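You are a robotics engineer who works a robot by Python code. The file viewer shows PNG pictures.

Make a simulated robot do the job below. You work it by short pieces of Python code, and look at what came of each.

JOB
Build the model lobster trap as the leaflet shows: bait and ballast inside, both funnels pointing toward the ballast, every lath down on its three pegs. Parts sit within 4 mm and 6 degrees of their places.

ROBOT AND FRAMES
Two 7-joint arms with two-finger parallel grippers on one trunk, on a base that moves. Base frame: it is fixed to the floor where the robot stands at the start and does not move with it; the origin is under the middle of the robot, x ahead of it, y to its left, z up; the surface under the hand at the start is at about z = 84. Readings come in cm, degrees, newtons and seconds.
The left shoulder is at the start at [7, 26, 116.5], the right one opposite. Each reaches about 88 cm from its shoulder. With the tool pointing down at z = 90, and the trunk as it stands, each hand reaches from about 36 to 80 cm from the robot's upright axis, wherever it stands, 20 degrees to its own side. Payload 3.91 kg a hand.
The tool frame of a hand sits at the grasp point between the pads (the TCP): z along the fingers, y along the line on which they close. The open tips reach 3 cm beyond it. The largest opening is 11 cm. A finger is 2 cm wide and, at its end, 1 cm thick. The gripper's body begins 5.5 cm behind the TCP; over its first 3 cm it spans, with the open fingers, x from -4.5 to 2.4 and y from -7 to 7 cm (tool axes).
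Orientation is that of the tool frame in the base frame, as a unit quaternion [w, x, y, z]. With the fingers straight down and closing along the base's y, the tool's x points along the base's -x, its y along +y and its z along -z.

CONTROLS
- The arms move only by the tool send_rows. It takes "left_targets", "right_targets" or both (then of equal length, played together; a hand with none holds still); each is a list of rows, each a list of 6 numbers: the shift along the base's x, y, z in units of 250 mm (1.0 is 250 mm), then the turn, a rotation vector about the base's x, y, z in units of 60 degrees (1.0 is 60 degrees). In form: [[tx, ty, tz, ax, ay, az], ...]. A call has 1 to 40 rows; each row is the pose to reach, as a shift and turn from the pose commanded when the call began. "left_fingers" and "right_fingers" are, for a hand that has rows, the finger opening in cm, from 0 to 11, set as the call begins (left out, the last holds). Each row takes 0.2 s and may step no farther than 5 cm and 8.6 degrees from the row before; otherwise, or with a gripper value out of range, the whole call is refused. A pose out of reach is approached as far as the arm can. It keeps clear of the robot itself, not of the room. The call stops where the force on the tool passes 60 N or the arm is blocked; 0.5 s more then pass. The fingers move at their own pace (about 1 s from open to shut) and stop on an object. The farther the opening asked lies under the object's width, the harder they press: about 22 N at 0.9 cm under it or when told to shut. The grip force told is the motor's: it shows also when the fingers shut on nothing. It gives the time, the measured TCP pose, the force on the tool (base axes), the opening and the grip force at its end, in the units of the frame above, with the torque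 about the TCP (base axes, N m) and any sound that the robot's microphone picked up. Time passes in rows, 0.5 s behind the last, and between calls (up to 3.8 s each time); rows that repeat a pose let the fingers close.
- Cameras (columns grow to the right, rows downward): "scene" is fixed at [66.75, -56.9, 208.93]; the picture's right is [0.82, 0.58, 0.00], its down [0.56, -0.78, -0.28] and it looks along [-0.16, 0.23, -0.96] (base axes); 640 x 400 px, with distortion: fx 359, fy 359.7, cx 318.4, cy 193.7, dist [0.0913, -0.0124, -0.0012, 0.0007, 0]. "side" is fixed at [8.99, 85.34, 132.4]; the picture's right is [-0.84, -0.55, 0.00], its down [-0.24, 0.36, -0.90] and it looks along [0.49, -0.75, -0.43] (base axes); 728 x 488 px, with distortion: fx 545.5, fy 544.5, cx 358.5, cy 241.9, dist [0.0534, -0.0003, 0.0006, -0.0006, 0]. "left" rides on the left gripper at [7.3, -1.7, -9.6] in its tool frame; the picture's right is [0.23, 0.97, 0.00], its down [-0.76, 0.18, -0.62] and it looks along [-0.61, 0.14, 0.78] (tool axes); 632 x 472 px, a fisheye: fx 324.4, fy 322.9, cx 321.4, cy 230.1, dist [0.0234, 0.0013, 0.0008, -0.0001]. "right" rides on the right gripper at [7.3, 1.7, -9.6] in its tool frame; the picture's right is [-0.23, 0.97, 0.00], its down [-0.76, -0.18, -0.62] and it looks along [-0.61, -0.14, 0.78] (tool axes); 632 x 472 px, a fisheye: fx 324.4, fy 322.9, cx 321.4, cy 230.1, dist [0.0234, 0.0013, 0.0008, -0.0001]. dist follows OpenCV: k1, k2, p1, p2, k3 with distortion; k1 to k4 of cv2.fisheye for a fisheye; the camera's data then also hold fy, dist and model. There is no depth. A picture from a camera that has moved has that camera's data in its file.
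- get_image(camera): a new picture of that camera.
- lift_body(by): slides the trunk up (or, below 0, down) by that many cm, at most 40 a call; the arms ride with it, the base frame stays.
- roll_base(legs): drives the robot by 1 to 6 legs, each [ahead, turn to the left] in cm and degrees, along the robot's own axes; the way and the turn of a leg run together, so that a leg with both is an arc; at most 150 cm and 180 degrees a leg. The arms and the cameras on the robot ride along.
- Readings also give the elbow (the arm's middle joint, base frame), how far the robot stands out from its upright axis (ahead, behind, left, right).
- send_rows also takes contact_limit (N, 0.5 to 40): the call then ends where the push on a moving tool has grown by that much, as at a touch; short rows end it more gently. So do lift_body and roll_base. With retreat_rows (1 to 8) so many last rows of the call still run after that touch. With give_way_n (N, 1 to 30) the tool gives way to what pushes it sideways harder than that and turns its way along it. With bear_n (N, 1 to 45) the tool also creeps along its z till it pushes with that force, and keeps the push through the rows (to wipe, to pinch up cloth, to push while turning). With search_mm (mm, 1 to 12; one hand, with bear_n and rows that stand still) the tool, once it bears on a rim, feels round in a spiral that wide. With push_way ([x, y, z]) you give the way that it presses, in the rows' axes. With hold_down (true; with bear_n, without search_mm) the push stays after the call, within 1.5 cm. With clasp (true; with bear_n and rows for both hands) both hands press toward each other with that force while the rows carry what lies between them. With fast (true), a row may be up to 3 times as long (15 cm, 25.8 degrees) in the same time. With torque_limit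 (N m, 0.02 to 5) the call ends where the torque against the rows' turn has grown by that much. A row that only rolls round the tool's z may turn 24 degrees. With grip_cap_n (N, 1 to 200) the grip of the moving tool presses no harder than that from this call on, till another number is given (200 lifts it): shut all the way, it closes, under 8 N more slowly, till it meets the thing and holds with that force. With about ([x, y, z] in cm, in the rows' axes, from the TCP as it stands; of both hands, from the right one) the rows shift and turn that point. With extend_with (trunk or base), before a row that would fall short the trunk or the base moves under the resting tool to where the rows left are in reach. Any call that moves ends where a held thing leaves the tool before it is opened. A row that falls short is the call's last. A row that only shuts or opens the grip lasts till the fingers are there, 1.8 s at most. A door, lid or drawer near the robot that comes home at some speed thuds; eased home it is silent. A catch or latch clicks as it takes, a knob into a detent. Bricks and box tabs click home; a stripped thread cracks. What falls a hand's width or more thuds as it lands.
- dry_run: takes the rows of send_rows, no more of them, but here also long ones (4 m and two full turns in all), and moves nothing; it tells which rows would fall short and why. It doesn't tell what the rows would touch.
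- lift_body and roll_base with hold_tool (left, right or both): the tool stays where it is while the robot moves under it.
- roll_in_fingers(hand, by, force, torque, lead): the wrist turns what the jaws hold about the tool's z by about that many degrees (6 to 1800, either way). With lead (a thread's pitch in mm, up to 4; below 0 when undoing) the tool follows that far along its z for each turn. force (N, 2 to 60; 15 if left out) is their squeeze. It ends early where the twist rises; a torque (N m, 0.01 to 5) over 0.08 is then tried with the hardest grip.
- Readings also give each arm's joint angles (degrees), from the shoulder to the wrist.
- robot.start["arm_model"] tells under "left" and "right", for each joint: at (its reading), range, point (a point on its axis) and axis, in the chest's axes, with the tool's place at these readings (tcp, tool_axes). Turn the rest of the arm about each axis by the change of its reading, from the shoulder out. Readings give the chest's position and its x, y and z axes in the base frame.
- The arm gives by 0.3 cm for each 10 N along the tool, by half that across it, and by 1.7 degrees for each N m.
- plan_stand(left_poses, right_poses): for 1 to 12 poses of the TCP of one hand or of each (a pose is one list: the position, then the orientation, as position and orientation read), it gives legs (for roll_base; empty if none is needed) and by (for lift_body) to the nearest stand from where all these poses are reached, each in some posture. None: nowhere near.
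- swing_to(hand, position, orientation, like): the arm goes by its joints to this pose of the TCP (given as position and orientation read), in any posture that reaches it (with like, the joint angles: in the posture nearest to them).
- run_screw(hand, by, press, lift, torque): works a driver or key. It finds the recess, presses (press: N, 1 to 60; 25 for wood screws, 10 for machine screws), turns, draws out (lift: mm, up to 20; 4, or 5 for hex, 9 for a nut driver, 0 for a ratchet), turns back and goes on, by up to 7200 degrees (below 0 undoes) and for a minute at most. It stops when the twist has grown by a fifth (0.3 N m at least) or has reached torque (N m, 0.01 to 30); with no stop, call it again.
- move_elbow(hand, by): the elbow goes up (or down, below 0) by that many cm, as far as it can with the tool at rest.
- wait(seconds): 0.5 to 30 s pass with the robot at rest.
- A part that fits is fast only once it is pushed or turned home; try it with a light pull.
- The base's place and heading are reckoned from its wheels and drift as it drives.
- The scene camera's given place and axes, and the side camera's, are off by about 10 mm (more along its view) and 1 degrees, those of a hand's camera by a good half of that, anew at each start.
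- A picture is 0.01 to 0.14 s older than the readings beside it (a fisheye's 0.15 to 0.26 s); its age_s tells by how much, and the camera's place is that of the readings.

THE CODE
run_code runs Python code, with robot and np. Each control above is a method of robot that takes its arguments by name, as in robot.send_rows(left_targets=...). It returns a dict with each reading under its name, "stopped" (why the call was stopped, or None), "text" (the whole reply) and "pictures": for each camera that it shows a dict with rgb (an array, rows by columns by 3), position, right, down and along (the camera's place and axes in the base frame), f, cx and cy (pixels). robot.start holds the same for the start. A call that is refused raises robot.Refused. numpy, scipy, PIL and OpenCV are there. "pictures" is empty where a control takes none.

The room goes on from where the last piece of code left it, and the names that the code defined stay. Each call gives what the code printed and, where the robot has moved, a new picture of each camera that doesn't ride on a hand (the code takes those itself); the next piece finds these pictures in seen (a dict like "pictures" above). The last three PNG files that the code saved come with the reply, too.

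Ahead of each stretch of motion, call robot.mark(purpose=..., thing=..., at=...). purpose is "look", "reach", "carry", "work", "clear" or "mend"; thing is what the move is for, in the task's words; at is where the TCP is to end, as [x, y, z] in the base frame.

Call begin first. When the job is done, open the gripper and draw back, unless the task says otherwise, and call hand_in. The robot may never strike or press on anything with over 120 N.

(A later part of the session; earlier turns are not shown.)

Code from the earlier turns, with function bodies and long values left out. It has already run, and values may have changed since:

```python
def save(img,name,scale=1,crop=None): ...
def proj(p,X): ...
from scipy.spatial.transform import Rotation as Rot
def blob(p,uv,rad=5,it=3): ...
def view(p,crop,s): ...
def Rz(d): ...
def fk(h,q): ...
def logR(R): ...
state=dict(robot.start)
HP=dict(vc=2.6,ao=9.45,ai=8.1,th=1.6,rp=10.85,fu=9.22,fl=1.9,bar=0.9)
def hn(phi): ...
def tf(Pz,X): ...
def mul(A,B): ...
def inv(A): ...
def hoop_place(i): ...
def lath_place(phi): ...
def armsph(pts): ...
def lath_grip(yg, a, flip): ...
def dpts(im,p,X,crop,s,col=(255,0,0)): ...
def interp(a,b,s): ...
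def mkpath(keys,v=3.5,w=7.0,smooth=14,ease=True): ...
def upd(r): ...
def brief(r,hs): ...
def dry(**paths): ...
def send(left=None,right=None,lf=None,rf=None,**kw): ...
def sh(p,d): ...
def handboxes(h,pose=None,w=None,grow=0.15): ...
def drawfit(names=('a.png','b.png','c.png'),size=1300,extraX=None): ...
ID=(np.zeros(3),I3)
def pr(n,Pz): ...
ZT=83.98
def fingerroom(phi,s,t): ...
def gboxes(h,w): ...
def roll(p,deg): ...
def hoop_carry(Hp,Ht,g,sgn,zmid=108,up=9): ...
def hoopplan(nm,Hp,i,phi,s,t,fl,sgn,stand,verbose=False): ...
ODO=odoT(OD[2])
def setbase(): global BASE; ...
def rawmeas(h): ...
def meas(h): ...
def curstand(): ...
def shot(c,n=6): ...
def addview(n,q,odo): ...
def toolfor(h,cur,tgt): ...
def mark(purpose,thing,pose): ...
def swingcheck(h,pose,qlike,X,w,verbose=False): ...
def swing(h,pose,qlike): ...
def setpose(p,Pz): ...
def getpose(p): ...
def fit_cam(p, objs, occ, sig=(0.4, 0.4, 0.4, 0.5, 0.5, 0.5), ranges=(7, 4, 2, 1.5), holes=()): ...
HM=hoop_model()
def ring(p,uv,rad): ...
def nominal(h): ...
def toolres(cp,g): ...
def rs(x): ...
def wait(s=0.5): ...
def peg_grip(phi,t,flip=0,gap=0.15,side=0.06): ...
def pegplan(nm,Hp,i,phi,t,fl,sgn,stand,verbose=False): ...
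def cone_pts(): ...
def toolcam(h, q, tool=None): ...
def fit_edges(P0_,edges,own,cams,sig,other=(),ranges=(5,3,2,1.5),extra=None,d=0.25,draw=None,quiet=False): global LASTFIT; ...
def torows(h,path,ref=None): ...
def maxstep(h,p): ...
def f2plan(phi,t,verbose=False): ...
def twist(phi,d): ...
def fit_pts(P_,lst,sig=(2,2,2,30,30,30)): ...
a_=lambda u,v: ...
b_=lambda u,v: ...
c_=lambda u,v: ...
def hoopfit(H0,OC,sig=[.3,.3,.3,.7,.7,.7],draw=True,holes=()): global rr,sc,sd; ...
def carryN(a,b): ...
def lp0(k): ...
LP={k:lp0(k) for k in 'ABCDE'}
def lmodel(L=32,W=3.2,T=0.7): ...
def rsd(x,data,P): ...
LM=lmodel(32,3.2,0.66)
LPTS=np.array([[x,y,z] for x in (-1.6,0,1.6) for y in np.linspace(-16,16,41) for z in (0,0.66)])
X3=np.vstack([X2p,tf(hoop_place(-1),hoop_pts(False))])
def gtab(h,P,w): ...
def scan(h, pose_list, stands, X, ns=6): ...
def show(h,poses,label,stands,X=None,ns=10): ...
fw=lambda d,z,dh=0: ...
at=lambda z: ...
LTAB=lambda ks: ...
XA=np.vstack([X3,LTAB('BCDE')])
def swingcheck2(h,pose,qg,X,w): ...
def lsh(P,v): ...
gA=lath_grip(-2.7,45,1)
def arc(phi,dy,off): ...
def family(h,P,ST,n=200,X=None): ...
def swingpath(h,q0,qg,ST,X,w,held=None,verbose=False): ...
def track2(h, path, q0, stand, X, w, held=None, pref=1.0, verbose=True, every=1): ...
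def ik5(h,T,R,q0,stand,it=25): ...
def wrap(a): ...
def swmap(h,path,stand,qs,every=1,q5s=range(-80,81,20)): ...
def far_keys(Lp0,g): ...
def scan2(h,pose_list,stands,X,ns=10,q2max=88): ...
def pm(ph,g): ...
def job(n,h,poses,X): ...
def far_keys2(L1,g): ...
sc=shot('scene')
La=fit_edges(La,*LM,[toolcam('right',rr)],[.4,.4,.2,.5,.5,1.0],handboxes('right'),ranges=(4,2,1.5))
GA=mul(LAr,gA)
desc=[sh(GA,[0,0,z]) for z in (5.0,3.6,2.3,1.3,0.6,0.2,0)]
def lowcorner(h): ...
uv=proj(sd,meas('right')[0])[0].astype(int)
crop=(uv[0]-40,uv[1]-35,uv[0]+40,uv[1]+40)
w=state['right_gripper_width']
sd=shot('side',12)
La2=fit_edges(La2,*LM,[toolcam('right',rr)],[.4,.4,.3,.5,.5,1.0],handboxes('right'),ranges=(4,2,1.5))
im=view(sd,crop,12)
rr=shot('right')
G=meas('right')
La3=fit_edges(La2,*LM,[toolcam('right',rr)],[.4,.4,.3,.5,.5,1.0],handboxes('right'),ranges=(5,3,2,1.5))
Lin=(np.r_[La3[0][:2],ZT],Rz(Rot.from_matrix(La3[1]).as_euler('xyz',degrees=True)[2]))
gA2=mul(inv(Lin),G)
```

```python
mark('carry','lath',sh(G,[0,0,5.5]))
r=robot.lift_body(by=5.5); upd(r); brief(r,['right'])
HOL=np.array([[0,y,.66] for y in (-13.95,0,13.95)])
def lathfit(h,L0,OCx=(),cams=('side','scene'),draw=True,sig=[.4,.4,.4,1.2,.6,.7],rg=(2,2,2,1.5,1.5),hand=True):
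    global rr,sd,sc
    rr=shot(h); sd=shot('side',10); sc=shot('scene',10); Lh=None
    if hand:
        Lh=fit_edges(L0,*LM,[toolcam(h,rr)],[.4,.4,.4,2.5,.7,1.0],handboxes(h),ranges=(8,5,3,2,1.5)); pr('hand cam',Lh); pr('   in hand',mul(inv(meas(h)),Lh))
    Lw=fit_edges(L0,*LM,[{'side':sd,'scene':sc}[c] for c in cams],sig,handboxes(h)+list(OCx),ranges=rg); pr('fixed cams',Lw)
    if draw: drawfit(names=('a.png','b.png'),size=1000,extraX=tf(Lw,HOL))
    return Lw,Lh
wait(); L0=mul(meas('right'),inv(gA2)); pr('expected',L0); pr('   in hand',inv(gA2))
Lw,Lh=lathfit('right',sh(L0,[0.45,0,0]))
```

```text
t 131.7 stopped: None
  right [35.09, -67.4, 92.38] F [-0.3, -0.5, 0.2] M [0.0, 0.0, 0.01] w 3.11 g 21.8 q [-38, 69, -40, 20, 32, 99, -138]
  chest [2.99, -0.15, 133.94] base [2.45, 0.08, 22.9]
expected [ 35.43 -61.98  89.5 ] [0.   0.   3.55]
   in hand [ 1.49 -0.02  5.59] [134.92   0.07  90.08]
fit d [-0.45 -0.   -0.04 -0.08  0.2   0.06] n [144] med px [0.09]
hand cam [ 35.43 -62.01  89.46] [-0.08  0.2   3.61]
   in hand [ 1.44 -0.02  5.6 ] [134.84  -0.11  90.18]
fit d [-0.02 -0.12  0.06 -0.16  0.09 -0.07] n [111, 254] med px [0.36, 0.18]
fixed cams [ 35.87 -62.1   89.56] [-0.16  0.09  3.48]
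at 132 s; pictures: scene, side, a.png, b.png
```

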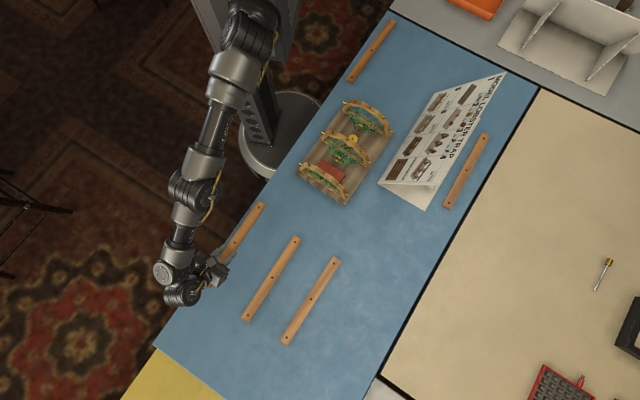

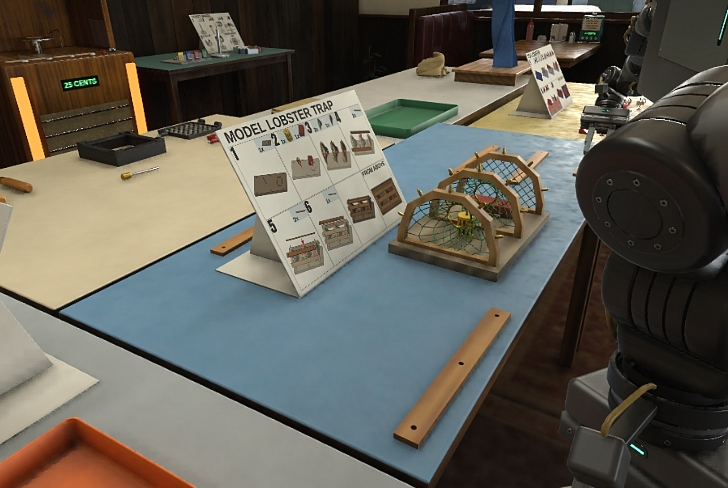

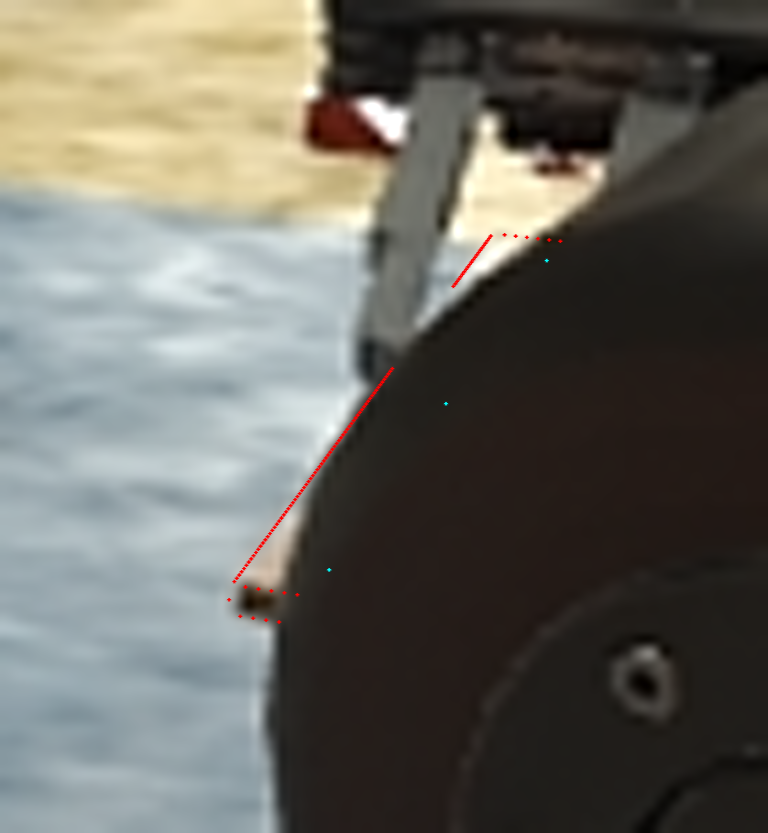

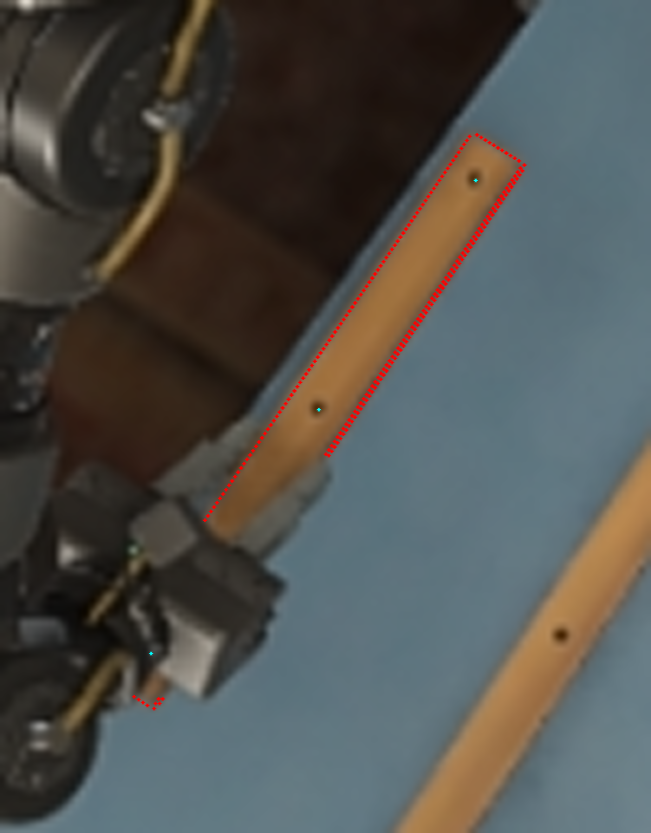

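```python
G=meas('right'); L1=mul(G,inv(gA2)); held=tf(inv(gA2),LPTS)
def far_keys3(L1,g):
    ks=[L1,
        (np.array([46.,-56.5,89.3]),Rz(-10)@lath_place(8)[1]),
        (np.array([54.5,-48.,92.]),Rz(-22)@lath_place(22)[1]),
        (np.array([59.,-36.5,96.5]),Rz(-9)@lath_place(38)[1]),
        arc(58,-10,4.5),arc(69,-3.5,3.7),arc(72,-1.2,2.7)]
    return [mul(k,g) for k in ks]
carry=mkpath(far_keys3(L1,gA2),v=2.8,w=6); print(len(carry))
q,wv=track2('right',carry,state['right_joint angles'],curstand(),XA,3.2,held,every=2); print(wv)
for dz in (0,0.5,1.0,-1):
    print(dz,end=' '); dry(right=[sh(p,[0,0,dz*min(1,i/3)]) for i,p in enumerate(carry+[mul(lath_place(72),gA2)])])
```

```text
23
   0 [ 37.  -66.3  92.4] [ -38   70  -39   23   34   97 -134] e0.0 m18 arm16.6 grip12.3 chest40.9 held12.5 [ 27. -56. 121.]
   2 [ 41.9 -63.6  92.2] [ -29   71  -45   23   45   96 -112] e0.0 m19 arm16.4 grip9.7 chest40.9 held6.9 [ 29. -55. 120.]
   4 [ 46.5 -60.5  92.5] [-17  70 -52  22  56  96 -90] e0.0 m19 arm16.3 grip8.9 chest40.7 held4.8 [ 31. -54. 119.]
   6 [ 50.3 -56.6  93.6] [ -7  71 -61  24  67  95 -66] e0.0 m17 arm16.4 grip9.2 chest40.7 held5.7 [ 33. -53. 119.]
   8 [ 53.9 -52.5  94.9] [ 10  75 -85  32  71  85 -54] e0.0 m13 arm17.4 grip10.3 chest41.4 held4.4 [ 36. -53. 122.]
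  10 [ 56.6 -48.   96.5] [  37   76 -112   38   69   86  -49] e0.0 m15 arm18.3 grip11.4 chest41.3 held3.3 [ 40. -52. 124.]
  12 [ 59.1 -43.3  98.1] [  47   71 -113   38   67   96  -41] e0.0 m17 arm18.4 grip11.7 chest40.4 held4.2 [ 43. -49. 123.]
  14 [ 60.5 -37.9  98.3] [  56   67 -120   41   62   99  -38] e0.0 m16 arm17.8 grip11.3 chest39.5 held4.3 [ 45. -47. 123.]
  16 [ 61.1 -32.4  97.7] [  61   62 -125   44   53  100  -39] e0.0 m15 arm16.5 grip12.4 chest38.3 held3.7 [ 48. -44. 123.]
  18 [ 61.6 -27.   96.5] [  65   56 -129   45   33  100  -49] e0.0 m15 arm14.0 grip9.7 chest37.1 held3.1 [ 50. -40. 122.]
  20 [ 61.8 -22.   94.2] [  63   48 -125   41   12  102  -61] e0.0 m13 arm9.9 grip6.0 chest35.2 held2.2 [ 52. -36. 120.]
  22 [ 61.4 -19.5  93. ] [  59   45 -120   37   15  104  -55] e0.0 m11 arm7.9 grip4.2 chest33.9 held1.2 [ 51. -34. 118.]
[ 0.  11.1  7.9  4.2 33.9  1.2]
0 DRY every row is in reach
0.5 DRY every row is in reach
1.0 DRY every row is in reach
-1 DRY every row is in reach
at 132 s; pictures: scene, side
```

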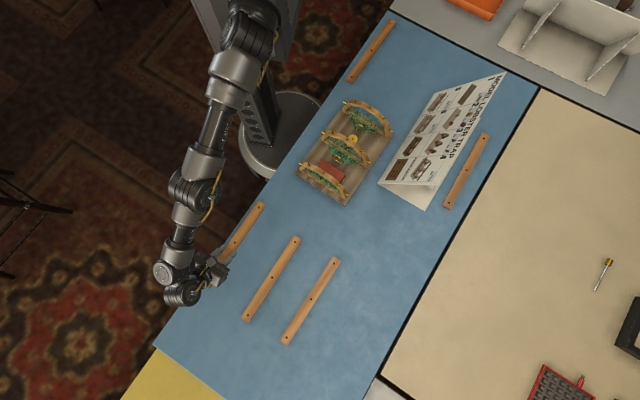

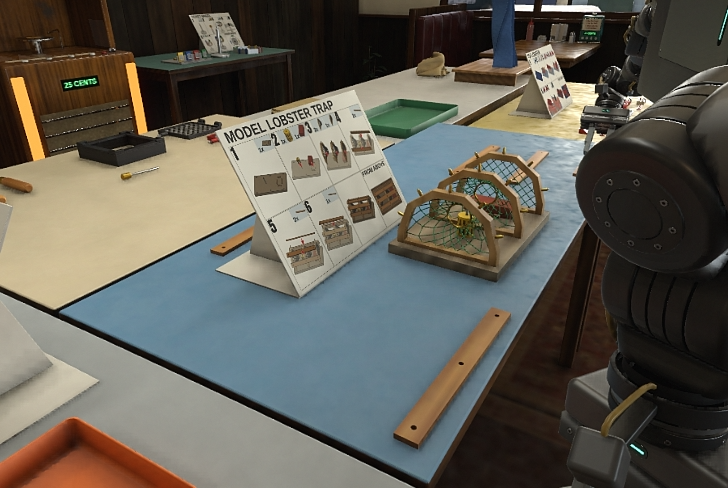

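```python
mark('carry','lath',carry[-1])
r=send(right=carry[:11])
q=state['right_joint angles']
if q[0]>0 and q[1]<90 and dry(right=carry[11:]):
    r=send(right=carry[11:])
    wait()
    def hoopboxes(H,funnel=False): return [(mul(H,b[0]),np.array(b[1])-0.05,np.array(b[2])+0.05) for b in HM[1]]
    OC3=hoopboxes(hoop_place(1))+hoopboxes(hoop_place(0))+hoopboxes(hoop_place(-1))
    L0=mul(meas('right'),inv(gA2)); pr('expected',L0); pr('   in hand',inv(gA2))
    Lw,Lh=lathfit('right',sh(L0,[0.25,0.1,0]),OC3)
    pr('rel target',mul(inv(lath_place(72)),Lw))
    save(rr['rgb'],'c.png',1.6)
```

```text
t 135.2 stopped: None
  right [56.12, -48.56, 96.69] F [0.1, 0.2, 0.3] M [-0.01, -0.02, 0.01] w 3.08 g 22.3 q [72, 79, -126, 52, -45, 78, -146]
  extra {"right joints allow a turn about the tool's z of": [280.0, -50.0]}
  chest [2.99, -0.08, 134.01] base [2.45, 0.08, 22.9]
DRY every row is in reach
t 138.0 stopped: None
  right [61.18, -20.31, 92.76] F [0.7, 0.4, 0.7] M [-0.02, 0.02, 0.02] w 3.08 g 22.3 q [64, 40, -130, 35, -19, 105, -89]
  extra {"right joints allow a turn about the tool's z of": [220.0, -110.0]}
  chest [3.02, -0.06, 133.89] base [2.45, 0.08, 22.9]
expected [ 58.47 -14.65  91.86] [ 0.35 72.08  1.47]
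   in hand [ 1.49 -0.02  5.59] [134.92   0.07  90.08]
fit d [-0.08  0.   -0.23  0.47  0.12 -0.07] n [110] med px [0.17]
hand cam [ 58.48 -14.55  91.87] [ 0.6  72.2   1.24]
   in hand [ 1.57 -0.02  5.65] [135.39   0.03  90.22]
fit d [ 0.16 -0.35  0.07 -0.37 -0.07  0.19] n [330, 296] med px [0.24, 0.2]
fixed cams [ 58.84 -14.89  91.73] [ 0.55 72.01  2.08]
rel target [ 0.47 -1.53  2.9 ] [-0.32  0.01  0.29]
at 139 s; pictures: scene, side, a.png, b.png, c.png
```

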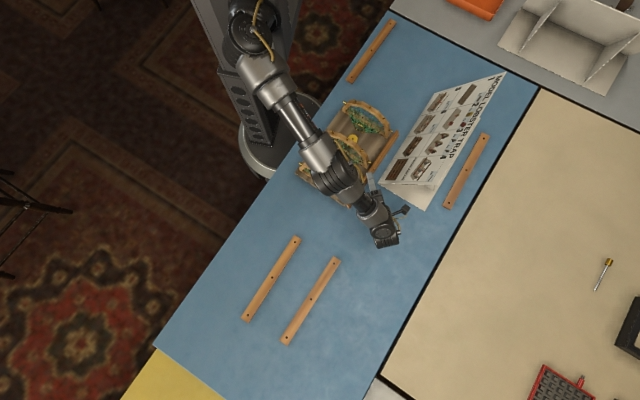

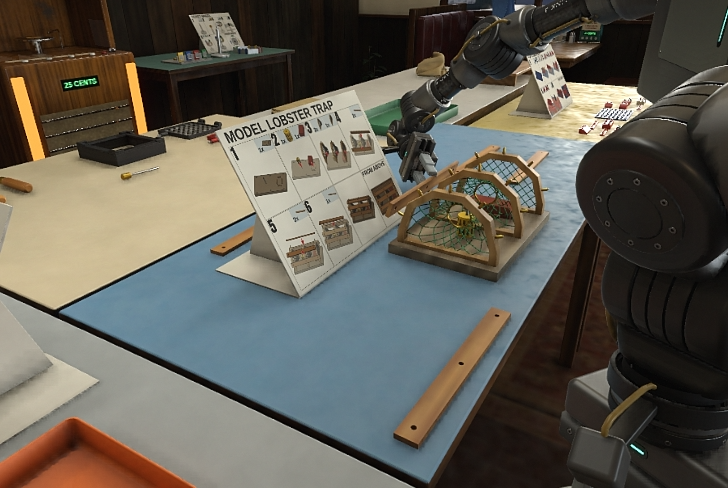

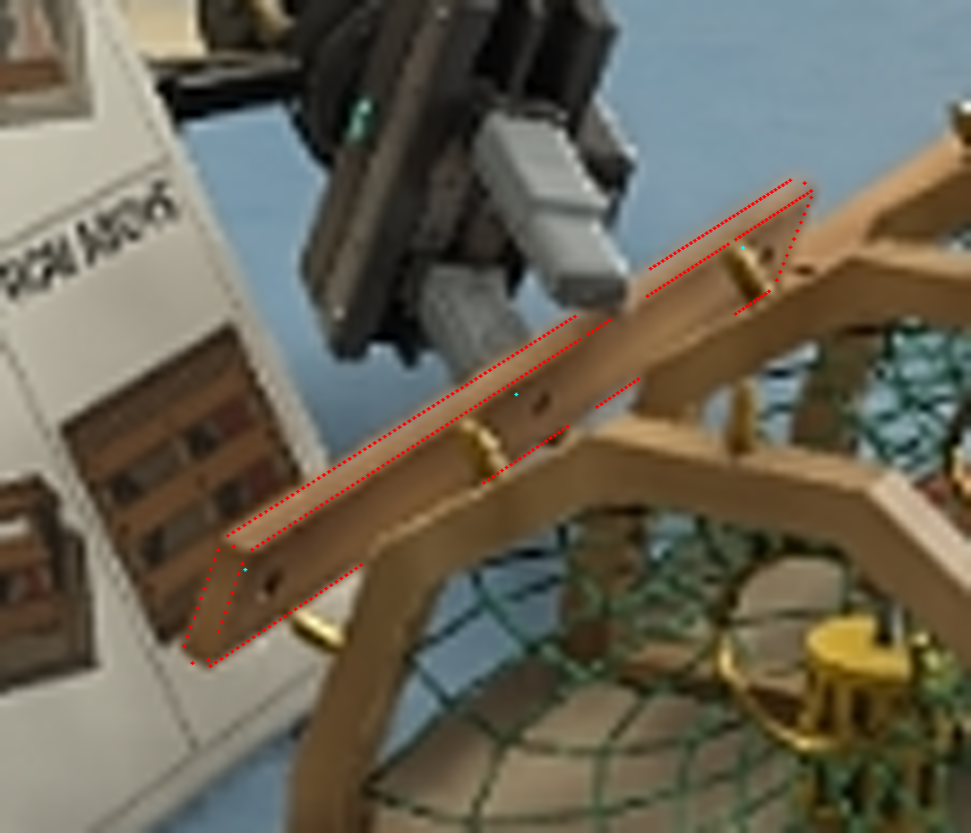

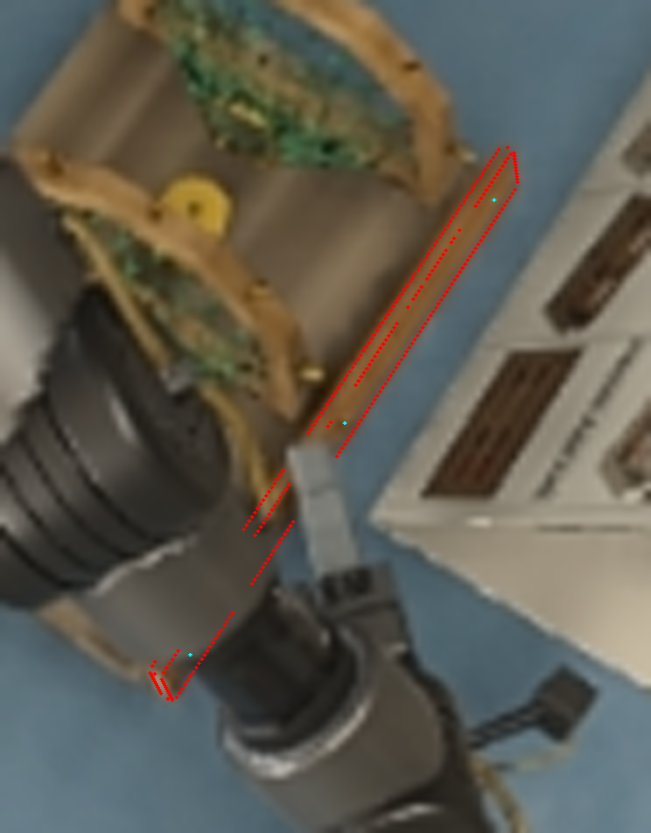

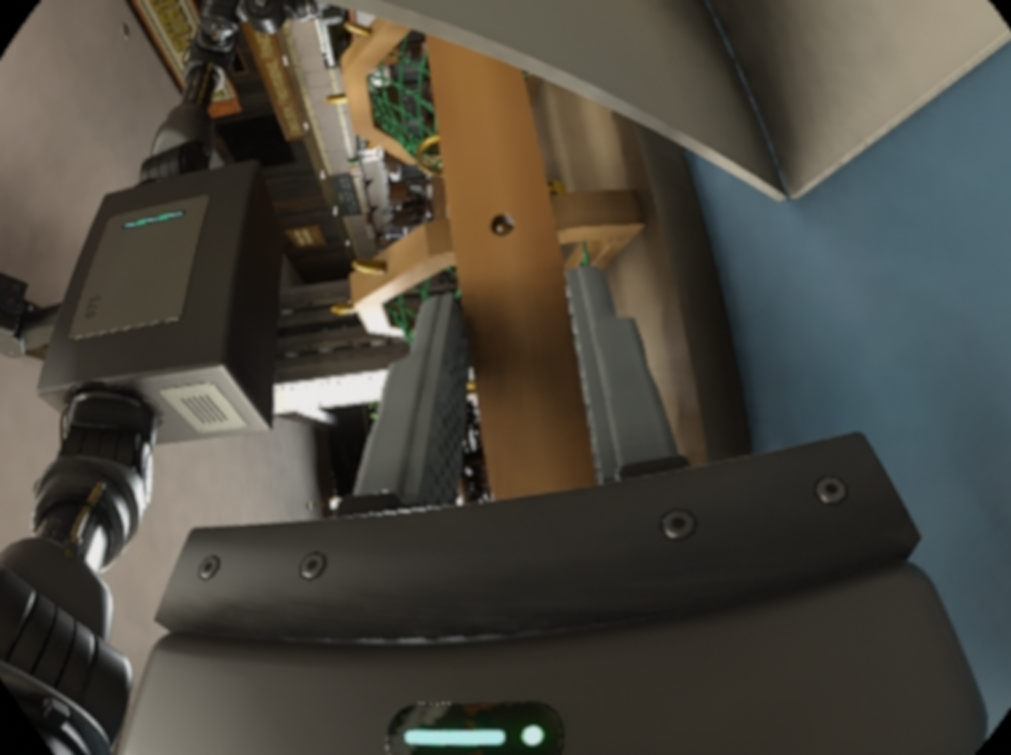

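```python
HPOS={i:hoop_place(i) for i in (1,0,-1)}
def lbox(L): return [(L,np.array([-1.7,-16.1,-.1]),np.array([1.7,16.1,.76]))]
def armboxes(h):
    ST=curstand(); _,_,pts,_=fk(h,np.array(state[h+'_joint angles'])); pw=pts@Rz(ST[2]).T+[ST[0],ST[1],ST[3]]; c,r=armsph(pw)
    return [((ci,np.eye(3)),-np.ones(3)*ri*0.95,np.ones(3)*ri*0.95) for ci,ri in zip(c,r)]
def fithoops(cams,occ,quiet=False):
    for i in (1,0,-1):
        oc=occ+sum([hoopboxes(HPOS[j]) for j in HPOS if j!=i],[])
        H=fit_edges(hoop_place(i),*HM,cams,[.1,.1,.1,.5,.3,.5],oc,ranges=(1.5,1.5,1.5),quiet=quiet); HPOS[i]=H
        print(i,np.round(H[0]-hoop_place(i)[0],2),np.round(np.degrees(logR(H[1]@hoop_place(i)[1].T)),2))
fithoops([sd,sc],lbox(Lw)+handboxes('right')+armboxes('right'))
def pegs(ph,r): return np.array([tf(HPOS[i],np.array([0,HP['vc'],0])+r*hn(ph)) for i in (-1,0,1)])
print(np.round(tf(inv(lath_place(72)),pegs(72,10.95)),2)); print(np.round(tf(inv(lath_place(72)),pegs(-72,10.95)),2))
HU=np.array([[0,y,0.] for y in (-13.95,0,13.95)])
for X in HU:
    uv=proj(sd,tf(Lw,X))[0]; print(np.round(uv,2),np.round(blob(sd,uv,2,4)-uv,2))
```

```text
fit d [-0.03 -0.01 -0.02  0.01  0.06  0.01] n [571, 564] med px [0.18, 0.16]
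1 [-0.03  0.02 -0.01] [ 0.01 -0.01  0.06]
fit d [ 0.   -0.03 -0.03  0.03  0.01 -0.14] n [505, 12] med px [0.31, 0.31]
0 [ 0.    0.03 -0.03] [0.03 0.14 0.01]
fit d [-0.01 -0.    0.02  0.03 -0.01 -0.08] n [454] med px [0.22]
-1 [-0.01 -0.02 -0.  ] [ 0.03  0.08 -0.01]
[[  0.01 -13.97   1.47]
 [  0.05   0.03   1.48]
 [ -0.    13.98   1.45]]
[[ -6.45 -13.97 -18.33]
 [ -6.43   0.02 -18.31]
 [ -6.43  13.96 -18.36]]
[452.41 169.62] [ 0.59 -0.44]
[426.2  186.83] [ 0.46 -0.41]
[394.84 207.4 ] [ 0.39 -0.05]
at 139 s; pictures: none, as the robot has not moved
```

```python
Lt=lath_place(72)
Gt=toolfor('right',Lw,lsh(Lt,[0,0,2.0])); G=meas('right')
mark('carry','lath',Gt)
r=send(right=[interp(G,Gt,s) for s in (0.3,0.7,0.92,1)],contact_limit=4)
wait()
Lw,Lh=lathfit('right',lsh(Lt,[0,0,2.0]),OC3+armboxes('right'))
pr('rel target',mul(inv(Lt),Lw))
for X in HU:
    uv=proj(sd,tf(Lw,X))[0]; print(np.round(uv,2),np.round(blob(sd,uv,2,4)-uv,2))
# hand camera: place it by the hoops, then read the lath
def camfix(h,rr,L,objs,occ=()):
    c=fit_cam(toolcam(h,rr),objs,handboxes(h)+lbox(L)+list(occ)); return c
crop=(250,90,390,230); im=view(rr,crop,7); save(im,'c.png')
```

```text
t 139.8 stopped: None
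  right [60.1, -18.89, 93.06] F [0.4, 0.0, -0.4] M [-0.04, 0.0, 0.05] w 3.08 g 22.0 q [67, 42, -129, 43, -22, 99, -89]
  extra {"right joints allow a turn about the tool's z of": [230.0, -120.0]}
  chest [3.02, -0.06, 133.89] base [2.45, 0.08, 22.9]
fit d [-0.23  0.    0.51  0.67  0.03 -0.11] n [74] med px [0.33]
hand cam [ 58.23 -13.37  92.28] [ 0.34 72.03  0.81]
   in hand [1.96 0.17 4.86] [135.23   0.13  90.13]
fit d [-0.12 -0.05  0.03  0.22 -0.12 -0.03] n [285, 175] med px [0.23, 0.14]
fixed cams [ 57.81 -13.43  92.03] [ 0.13 71.88  1.06]
rel target [-0.12 -0.05  2.03] [ 0.22 -0.12 -0.03]
[454.52 170.8 ] [0.48 0.06]
[427.43 188.4 ] [ 0.43 -0.25]
[395.   209.47] [0.21 0.23]
at 140 s; pictures: scene, side, a.png, b.png, c.png
```

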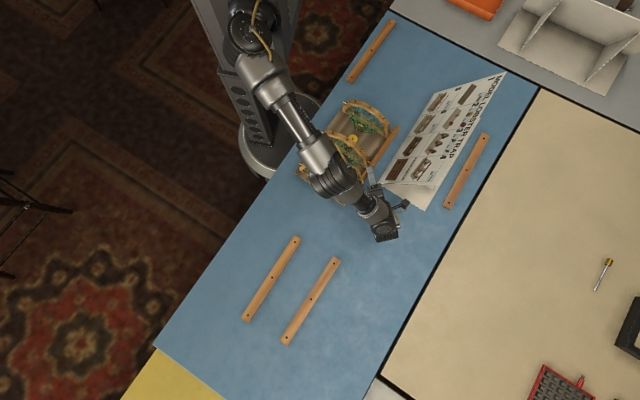

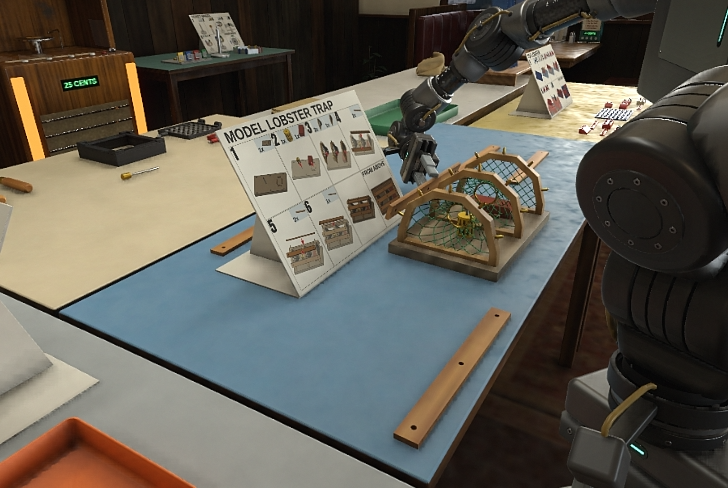

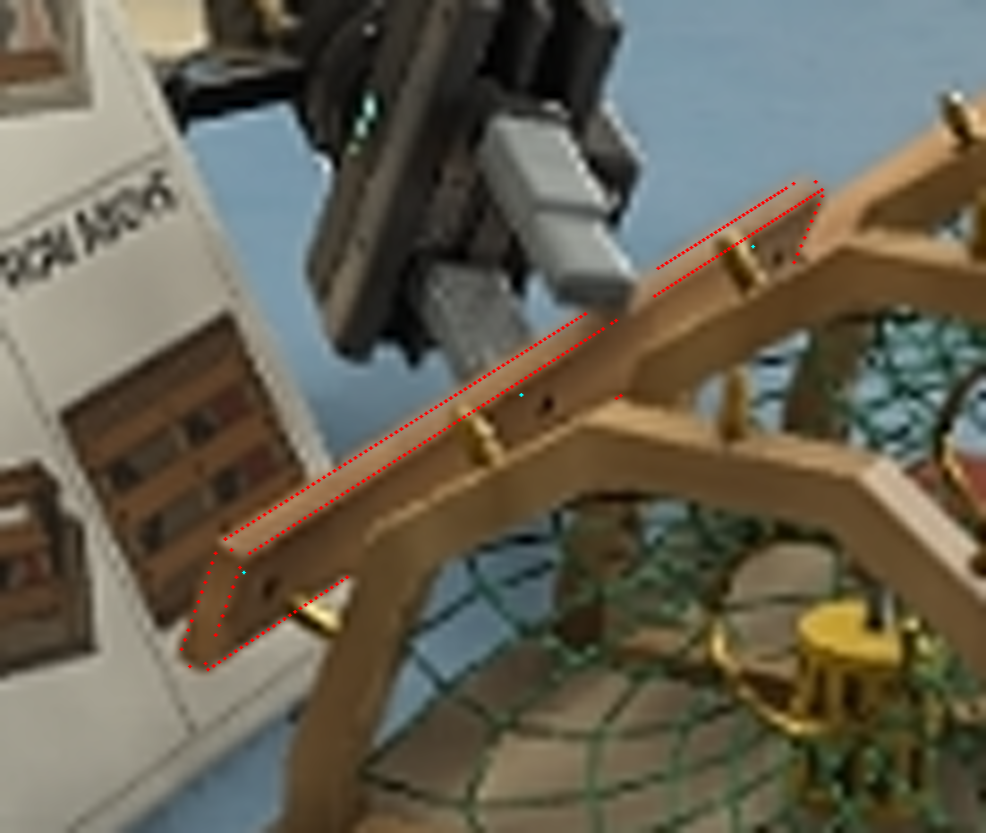

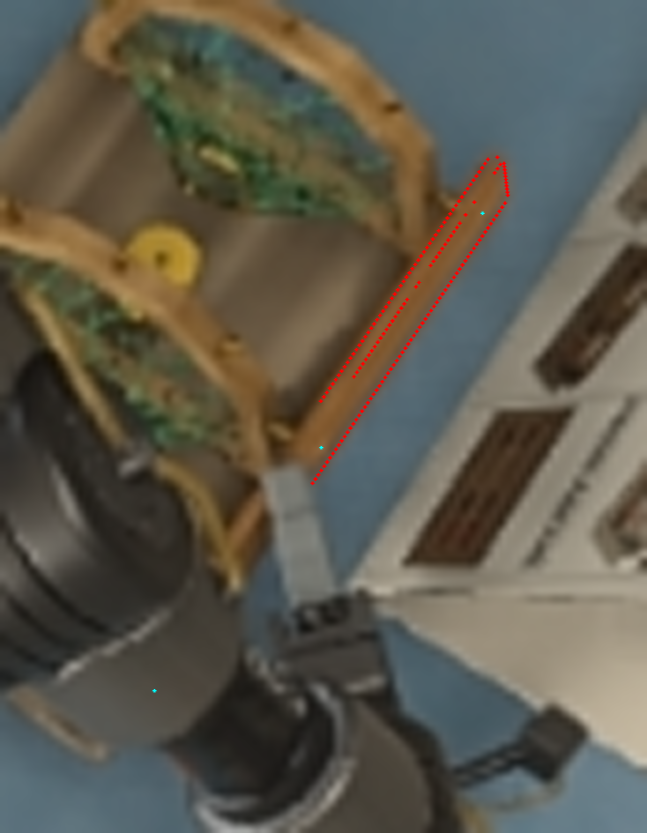

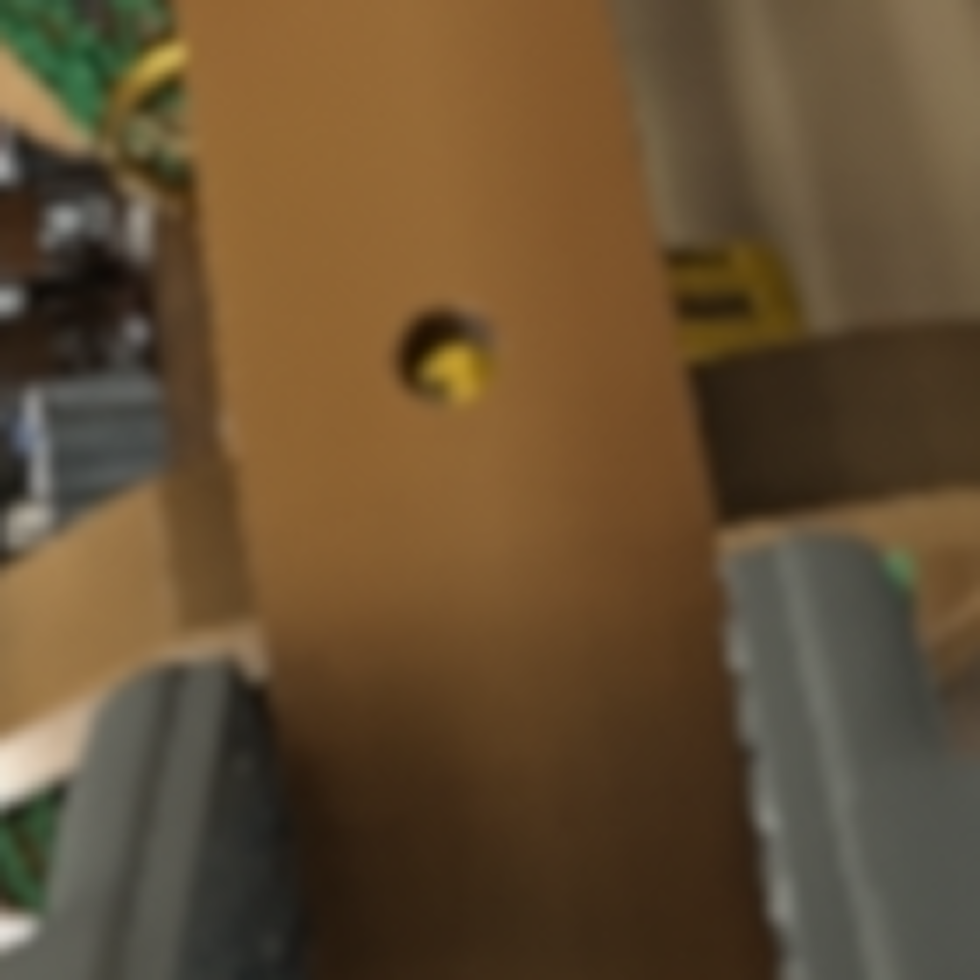

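```python
def inhand(h,rr,g,holes=(1,)):
    # refine the lath's place in the hand by its edges and holes; returns the grip (tool in the lath's frame)
    c=toolcam(h,rr,ID); L=inv(g)
    uv=[blob(c,proj(c,tf(L,HOL[i]))[0],9,5) for i in holes] if not isinstance(holes,dict) else list(holes.values())
    ex=lambda Pz:((proj(c,tf(Pz,HOL[list(holes)]))-np.array(uv))/0.4).ravel()
    L=fit_edges(L,*LM,[c],[.1,.2,.05,.5,.2,.3],handboxes(h,ID),ranges=(3,2,1.5),extra=ex); return inv(L)
gA3=inhand('right',rr,gA2,{1:np.array([250+447/7-0.5,90+357/7-0.5])}); pr('grip',gA3); pr('was',gA2)
c=toolcam('right',rr,mul(Lw,gA3))
oc=handboxes('right',mul(Lw,gA3))+lbox(Lw)
H=fit_edges(HPOS[0],*HM,[c],[.3,.3,.1,.2,.2,.2],oc+hoopboxes(HPOS[-1]),ranges=(5,3,2,1.5))
Pg=np.array([tf(H,np.array([0,HP['vc'],0])+r*hn(72)) for r in (10.95,9.47)])
print('middle peg tip and root in the lath frame',np.round(tf(inv(Lw),Pg),2))
crop=(200,90,420,230); im=view(c,crop,5); dpts(im,c,tf(H,LASTFIT[1][0][1]),crop,5)
ring=lambda r,z,y=0:np.array([[r*np.cos(a),y+r*np.sin(a),z] for a in np.arange(0,6.28,.3)])
dpts(im,c,tf(Lw,ring(.37,.66)),crop,5,(0,255,255)); dpts(im,c,Pg,crop,5,(0,255,0)); save(im,'a.png')
```

```text
fit d [ 0.   -0.19  0.01  0.01  0.01  0.06] n [97] med px [0.2]
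grip [ 0.02 -4.82  2.88] [179.98 -45.07  90.06]
was [ 0.03 -5.01  2.89] [179.99 -45.08  90.11]
fit d [-0.13 -0.05  0.06  0.1  -0.06  0.04] n [136] med px [0.27]
middle peg tip and root in the lath frame [[ 0.17 -0.02 -0.7 ]
 [ 0.17 -0.02 -2.18]]
at 140 s; pictures: a.png
```

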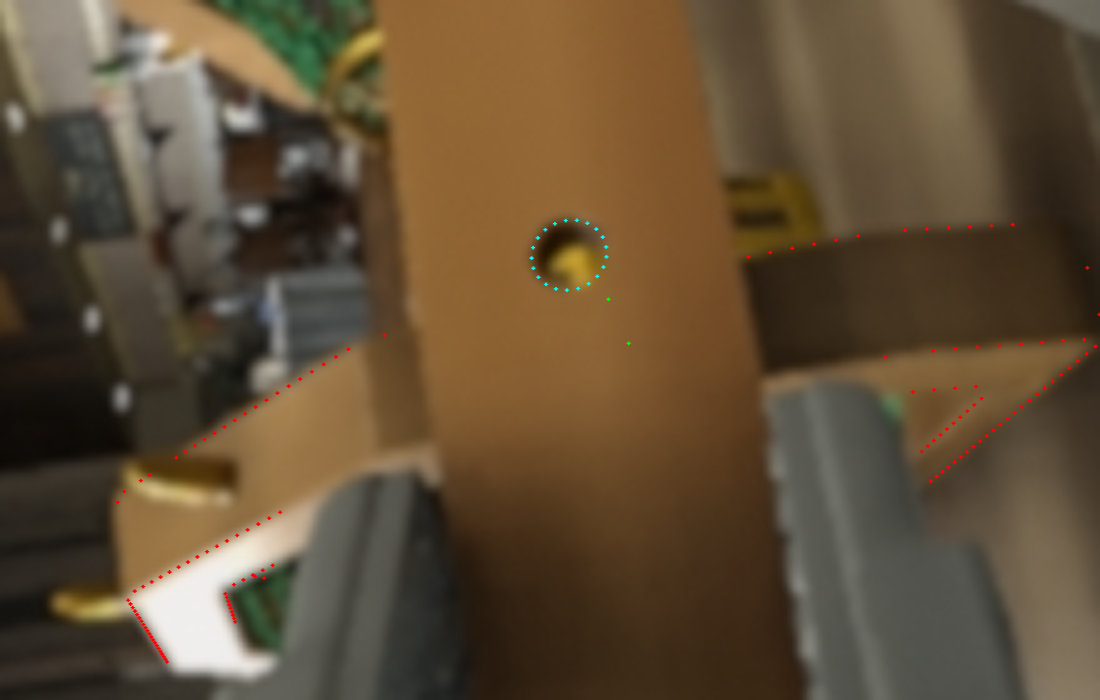

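```python
Gt=toolfor('right',Lw,lsh(Lt,[0.02,0,0])); n=Lt[1][:,2]
p=[sh(Gt,n*z) for z in (1.9,1.65,1.4,1.15,0.9,0.6,0.3,0.1,-0.05,-0.18)]
mark('carry','lath',p[-1])
r=send(right=p,contact_limit=5)
print('tool rel',np.round(Lt[1].T@(meas('right')[0]-Gt[0]),2),'F lath frame',np.round(Lt[1].T@ODO[1]@np.array(r['right_wrist_force']),1))
Lw2,_=lathfit('right',lsh(Lt,[0,0,max(0,n@(meas('right')[0]-Gt[0]))]),OC3+armboxes('right'),hand=False)
pr('rel target',mul(inv(Lt),Lw2))
crop=(200,90,420,230); save(view(rr,crop,4),'c.png')
```

```text
t 142.6 stopped: None
  right [58.31, -18.87, 92.25] F [3.3, 0.4, 0.2] M [-0.02, -0.04, -0.12] w 3.08 g 21.7 q [67, 45, -128, 49, -22, 95, -90]
  extra {"right joints allow a turn about the tool's z of": [240.0, -140.0]}
  chest [2.97, -0.27, 133.77] base [2.45, 0.08, 22.9]
tool rel [ 0.07 -0.02  0.06] F lath frame [0.8 0.4 3.2]
fit d [ 0.01  0.08 -0.05  0.09 -0.09  0.23] n [164, 199] med px [0.39, 0.41]
fixed cams [ 55.92 -13.34  91.28] [ 0.79 71.91  1.89]
rel target [0.01 0.08 0.01] [ 0.09 -0.09  0.23]
at 143 s; pictures: scene, side, a.png, b.png, c.png
```

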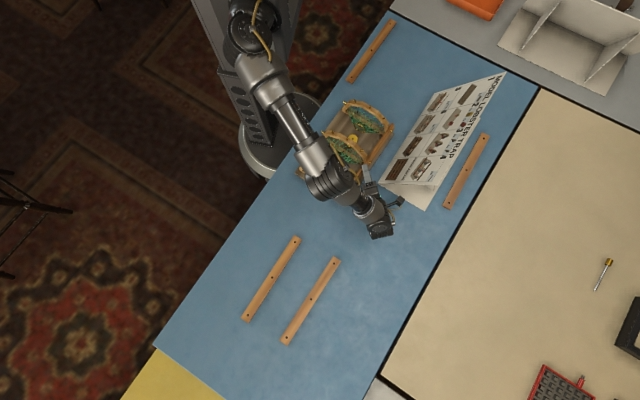

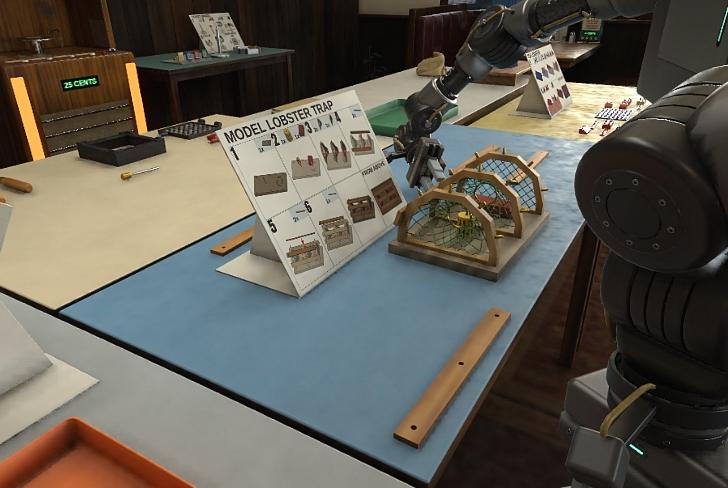

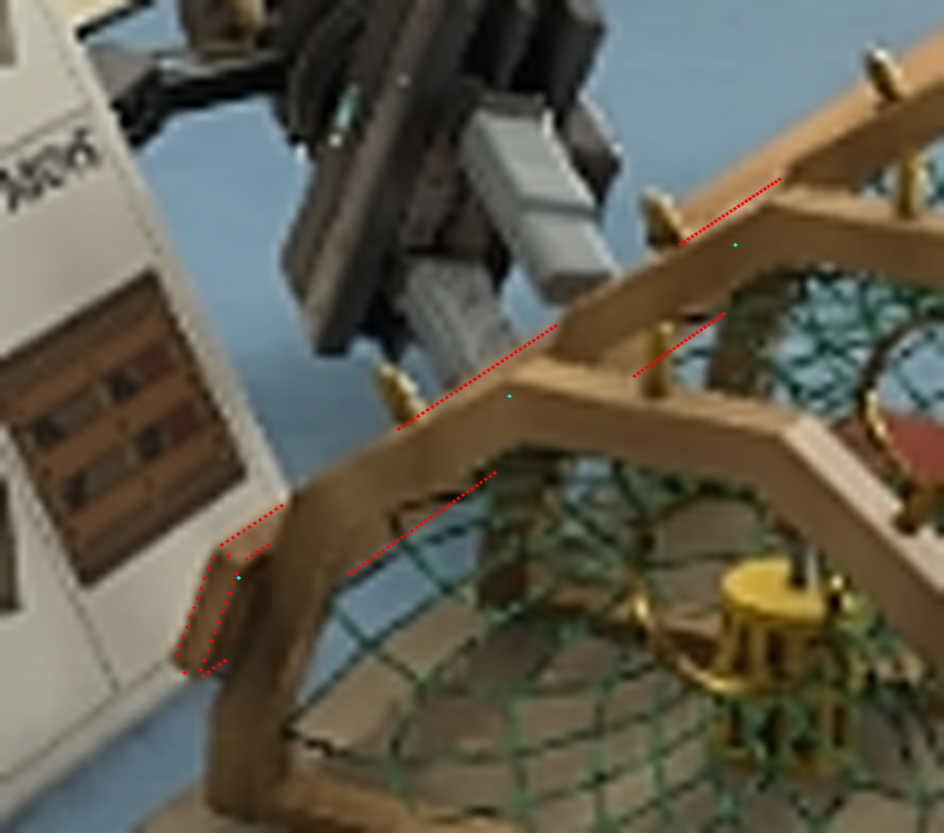

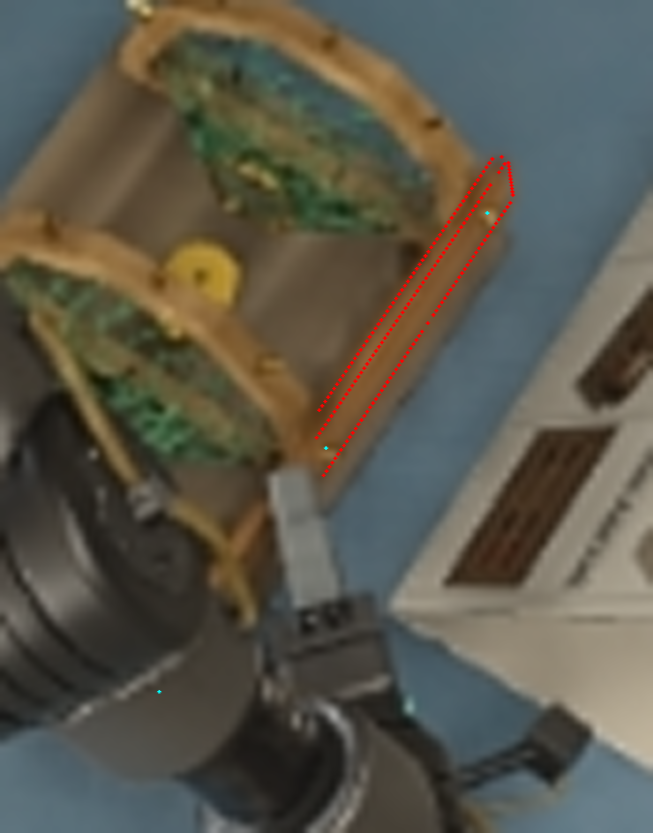

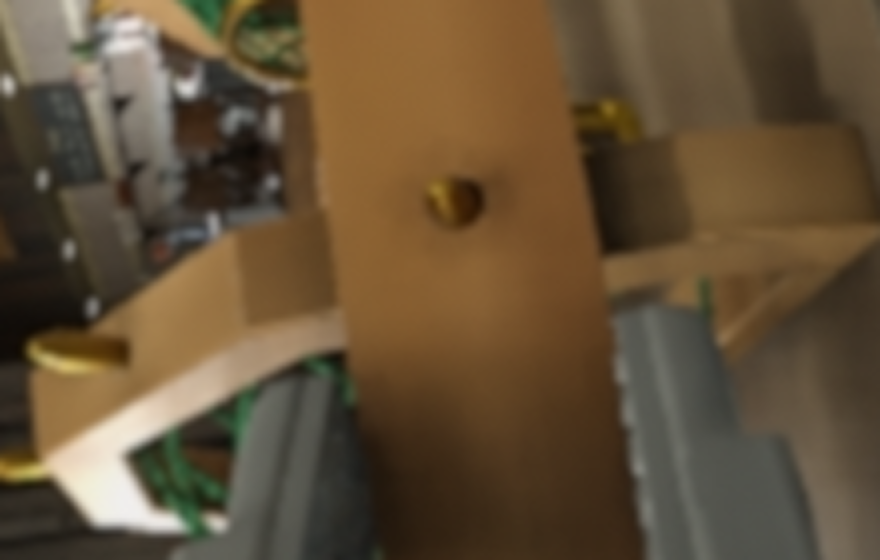

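```python
X4=np.vstack([X3,tf(lath_place(72),LPTS)]); XB=np.vstack([X4,LTAB('CDE')])
G=meas('right'); ST=curstand()
def near_keys(L1,g,ph=-72):
    ks=[L1,(np.array([44.,-58.,91.5]),lath_place(-10)[1]),(np.array([35.,-47.,95.]),lath_place(-40)[1]),arc(-62,-17,5.0),arc(-70,-4,4.0),arc(-72,0,2.4)]
    return [mul(k,g) for k in ks]
for a,fl in ((10,1),(20,1),(10,0)):
    gB=lath_grip(-0.0,a,fl); GB=mul(LP['B'],gB)
    out=mkpath([G,sh(G,Lt[1]@[0,-1.2,2.2]),sh(G,[1.5,-9,5]),sh(GB,[1,8,9]),sh(GB,[0,0,4])],v=4.0)
    print('a',a,'flip',fl,len(out))
    q,wv=track2('right',out+[GB],state['right_joint angles'],ST,XB,4.4,verbose=False); print(np.round(q),wv)
    for dz in (4,7):
        L1=sh(LP['B'],[0,0,dz]); car=mkpath(near_keys(L1,gB),v=4.0)
        q2,wv=track2('right',car+[mul(lath_place(-72),gB)],q,ST[:3]+(ST[3]+dz,),XB,3.2,tf(inv(gB),LPTS),verbose=False); print(dz,len(car),np.round(q2),wv)
        dry(right=out[1::2]+[GB]+[sh(p,[0,0,-dz]) for p in car+[mul(lath_place(-72),gB)]])
```

```text
a 10 flip 1 18
[  17.   68. -145.    4.   71.   46.  -81.] [ 5.7  2.   7.8  3.3 34.7 99. ]
4 17 [ 168.  144.  142.  142.  -82. -113. -124.] [17.1  2.  12.2  7.3  6.8  0. ]
DRY right hand would fall short: row 4, 5, 6, 7, 8, 9, 10, 11, 12, 13, 14, 15, 16, 17, 18, 19, 20, 21, 22, 23, 24, 25, 26, 27, 28 (row 4: joint 3, 5 at its end (1 is at the shoulder); short by 0.8 cm and 3.0 degrees; another posture of the arm reaches the last pose; with extend_with the robot looks for a place from which the rows are in reach)
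7 17 [  53.   24. -145.  121.  -29. -113.  -89.] [64.   2.   6.4  7.3  8.2  0. ]
DRY right hand would fall short: row 4, 5, 6, 7, 8, 9, 10, 11, 12, 13, 14, 15, 16, 17, 18, 19, 20, 21, 22, 23, 24, 25, 26, 27, 28 (row 4: joint 3, 5 at its end (1 is at the shoulder); short by 0.8 cm and 3.0 degrees; another posture of the arm reaches the last pose; with extend_with the robot looks for a place from which the rows are in reach)
a 20 flip 1 18
[  19.   73. -120.   20.   48.   64. -110.] [ 3.7  2.   7.8  3.2 34.7 99. ]
4 17 [ 139.  145. -145.  142.  -68.  -24. -170.] [24.7  2.  13.9  7.5 18.5  0. ]
DRY right hand would fall short: row 5, 6, 7, 8, 9, 12, 13, 14, 15, 16, 17, 18, 19, 20, 21, 22, 23, 24, 25, 26, 27, 28 (row 5: joint 3, 5 at its end (1 is at the shoulder); short by 4.4 cm and 12.0 degrees; another posture of the arm reaches the last pose; with extend_with the robot looks for a place from which the rows are in reach)
7 17 [ 139.  145. -145.  142.  -70.  -25. -170.] [24.8  2.  15.3  7.5 18.8  0. ]
DRY right hand would fall short: row 5, 6, 7, 8, 9, 12, 13, 14, 15, 16, 17, 18, 19, 20, 21, 22, 23, 24, 25, 26, 27, 28 (row 5: joint 3, 5 at its end (1 is at the shoulder); short by 4.4 cm and 12.0 degrees; another posture of the arm reaches the last pose; with extend_with the robot looks for a place from which the rows are in reach)
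a 10 flip 0 27
[  45.   86. -109.   55.  -29.   38.    7.] [ 1.4  2.   7.8  3.3 34.7 99. ]
4 17 [ 125.  145. -145.  142.  -47.  -20.  -16.] [20.6  2.  15.6  7.3 17.9  0. ]
DRY every row is in reach
7 17 [-37.  22. -47. 112.  62.   3. -77.] [ 0.   4.9  8.9  7.3 13.6  0. ]
DRY every row is in reach
at 143 s; pictures: scene, side
```

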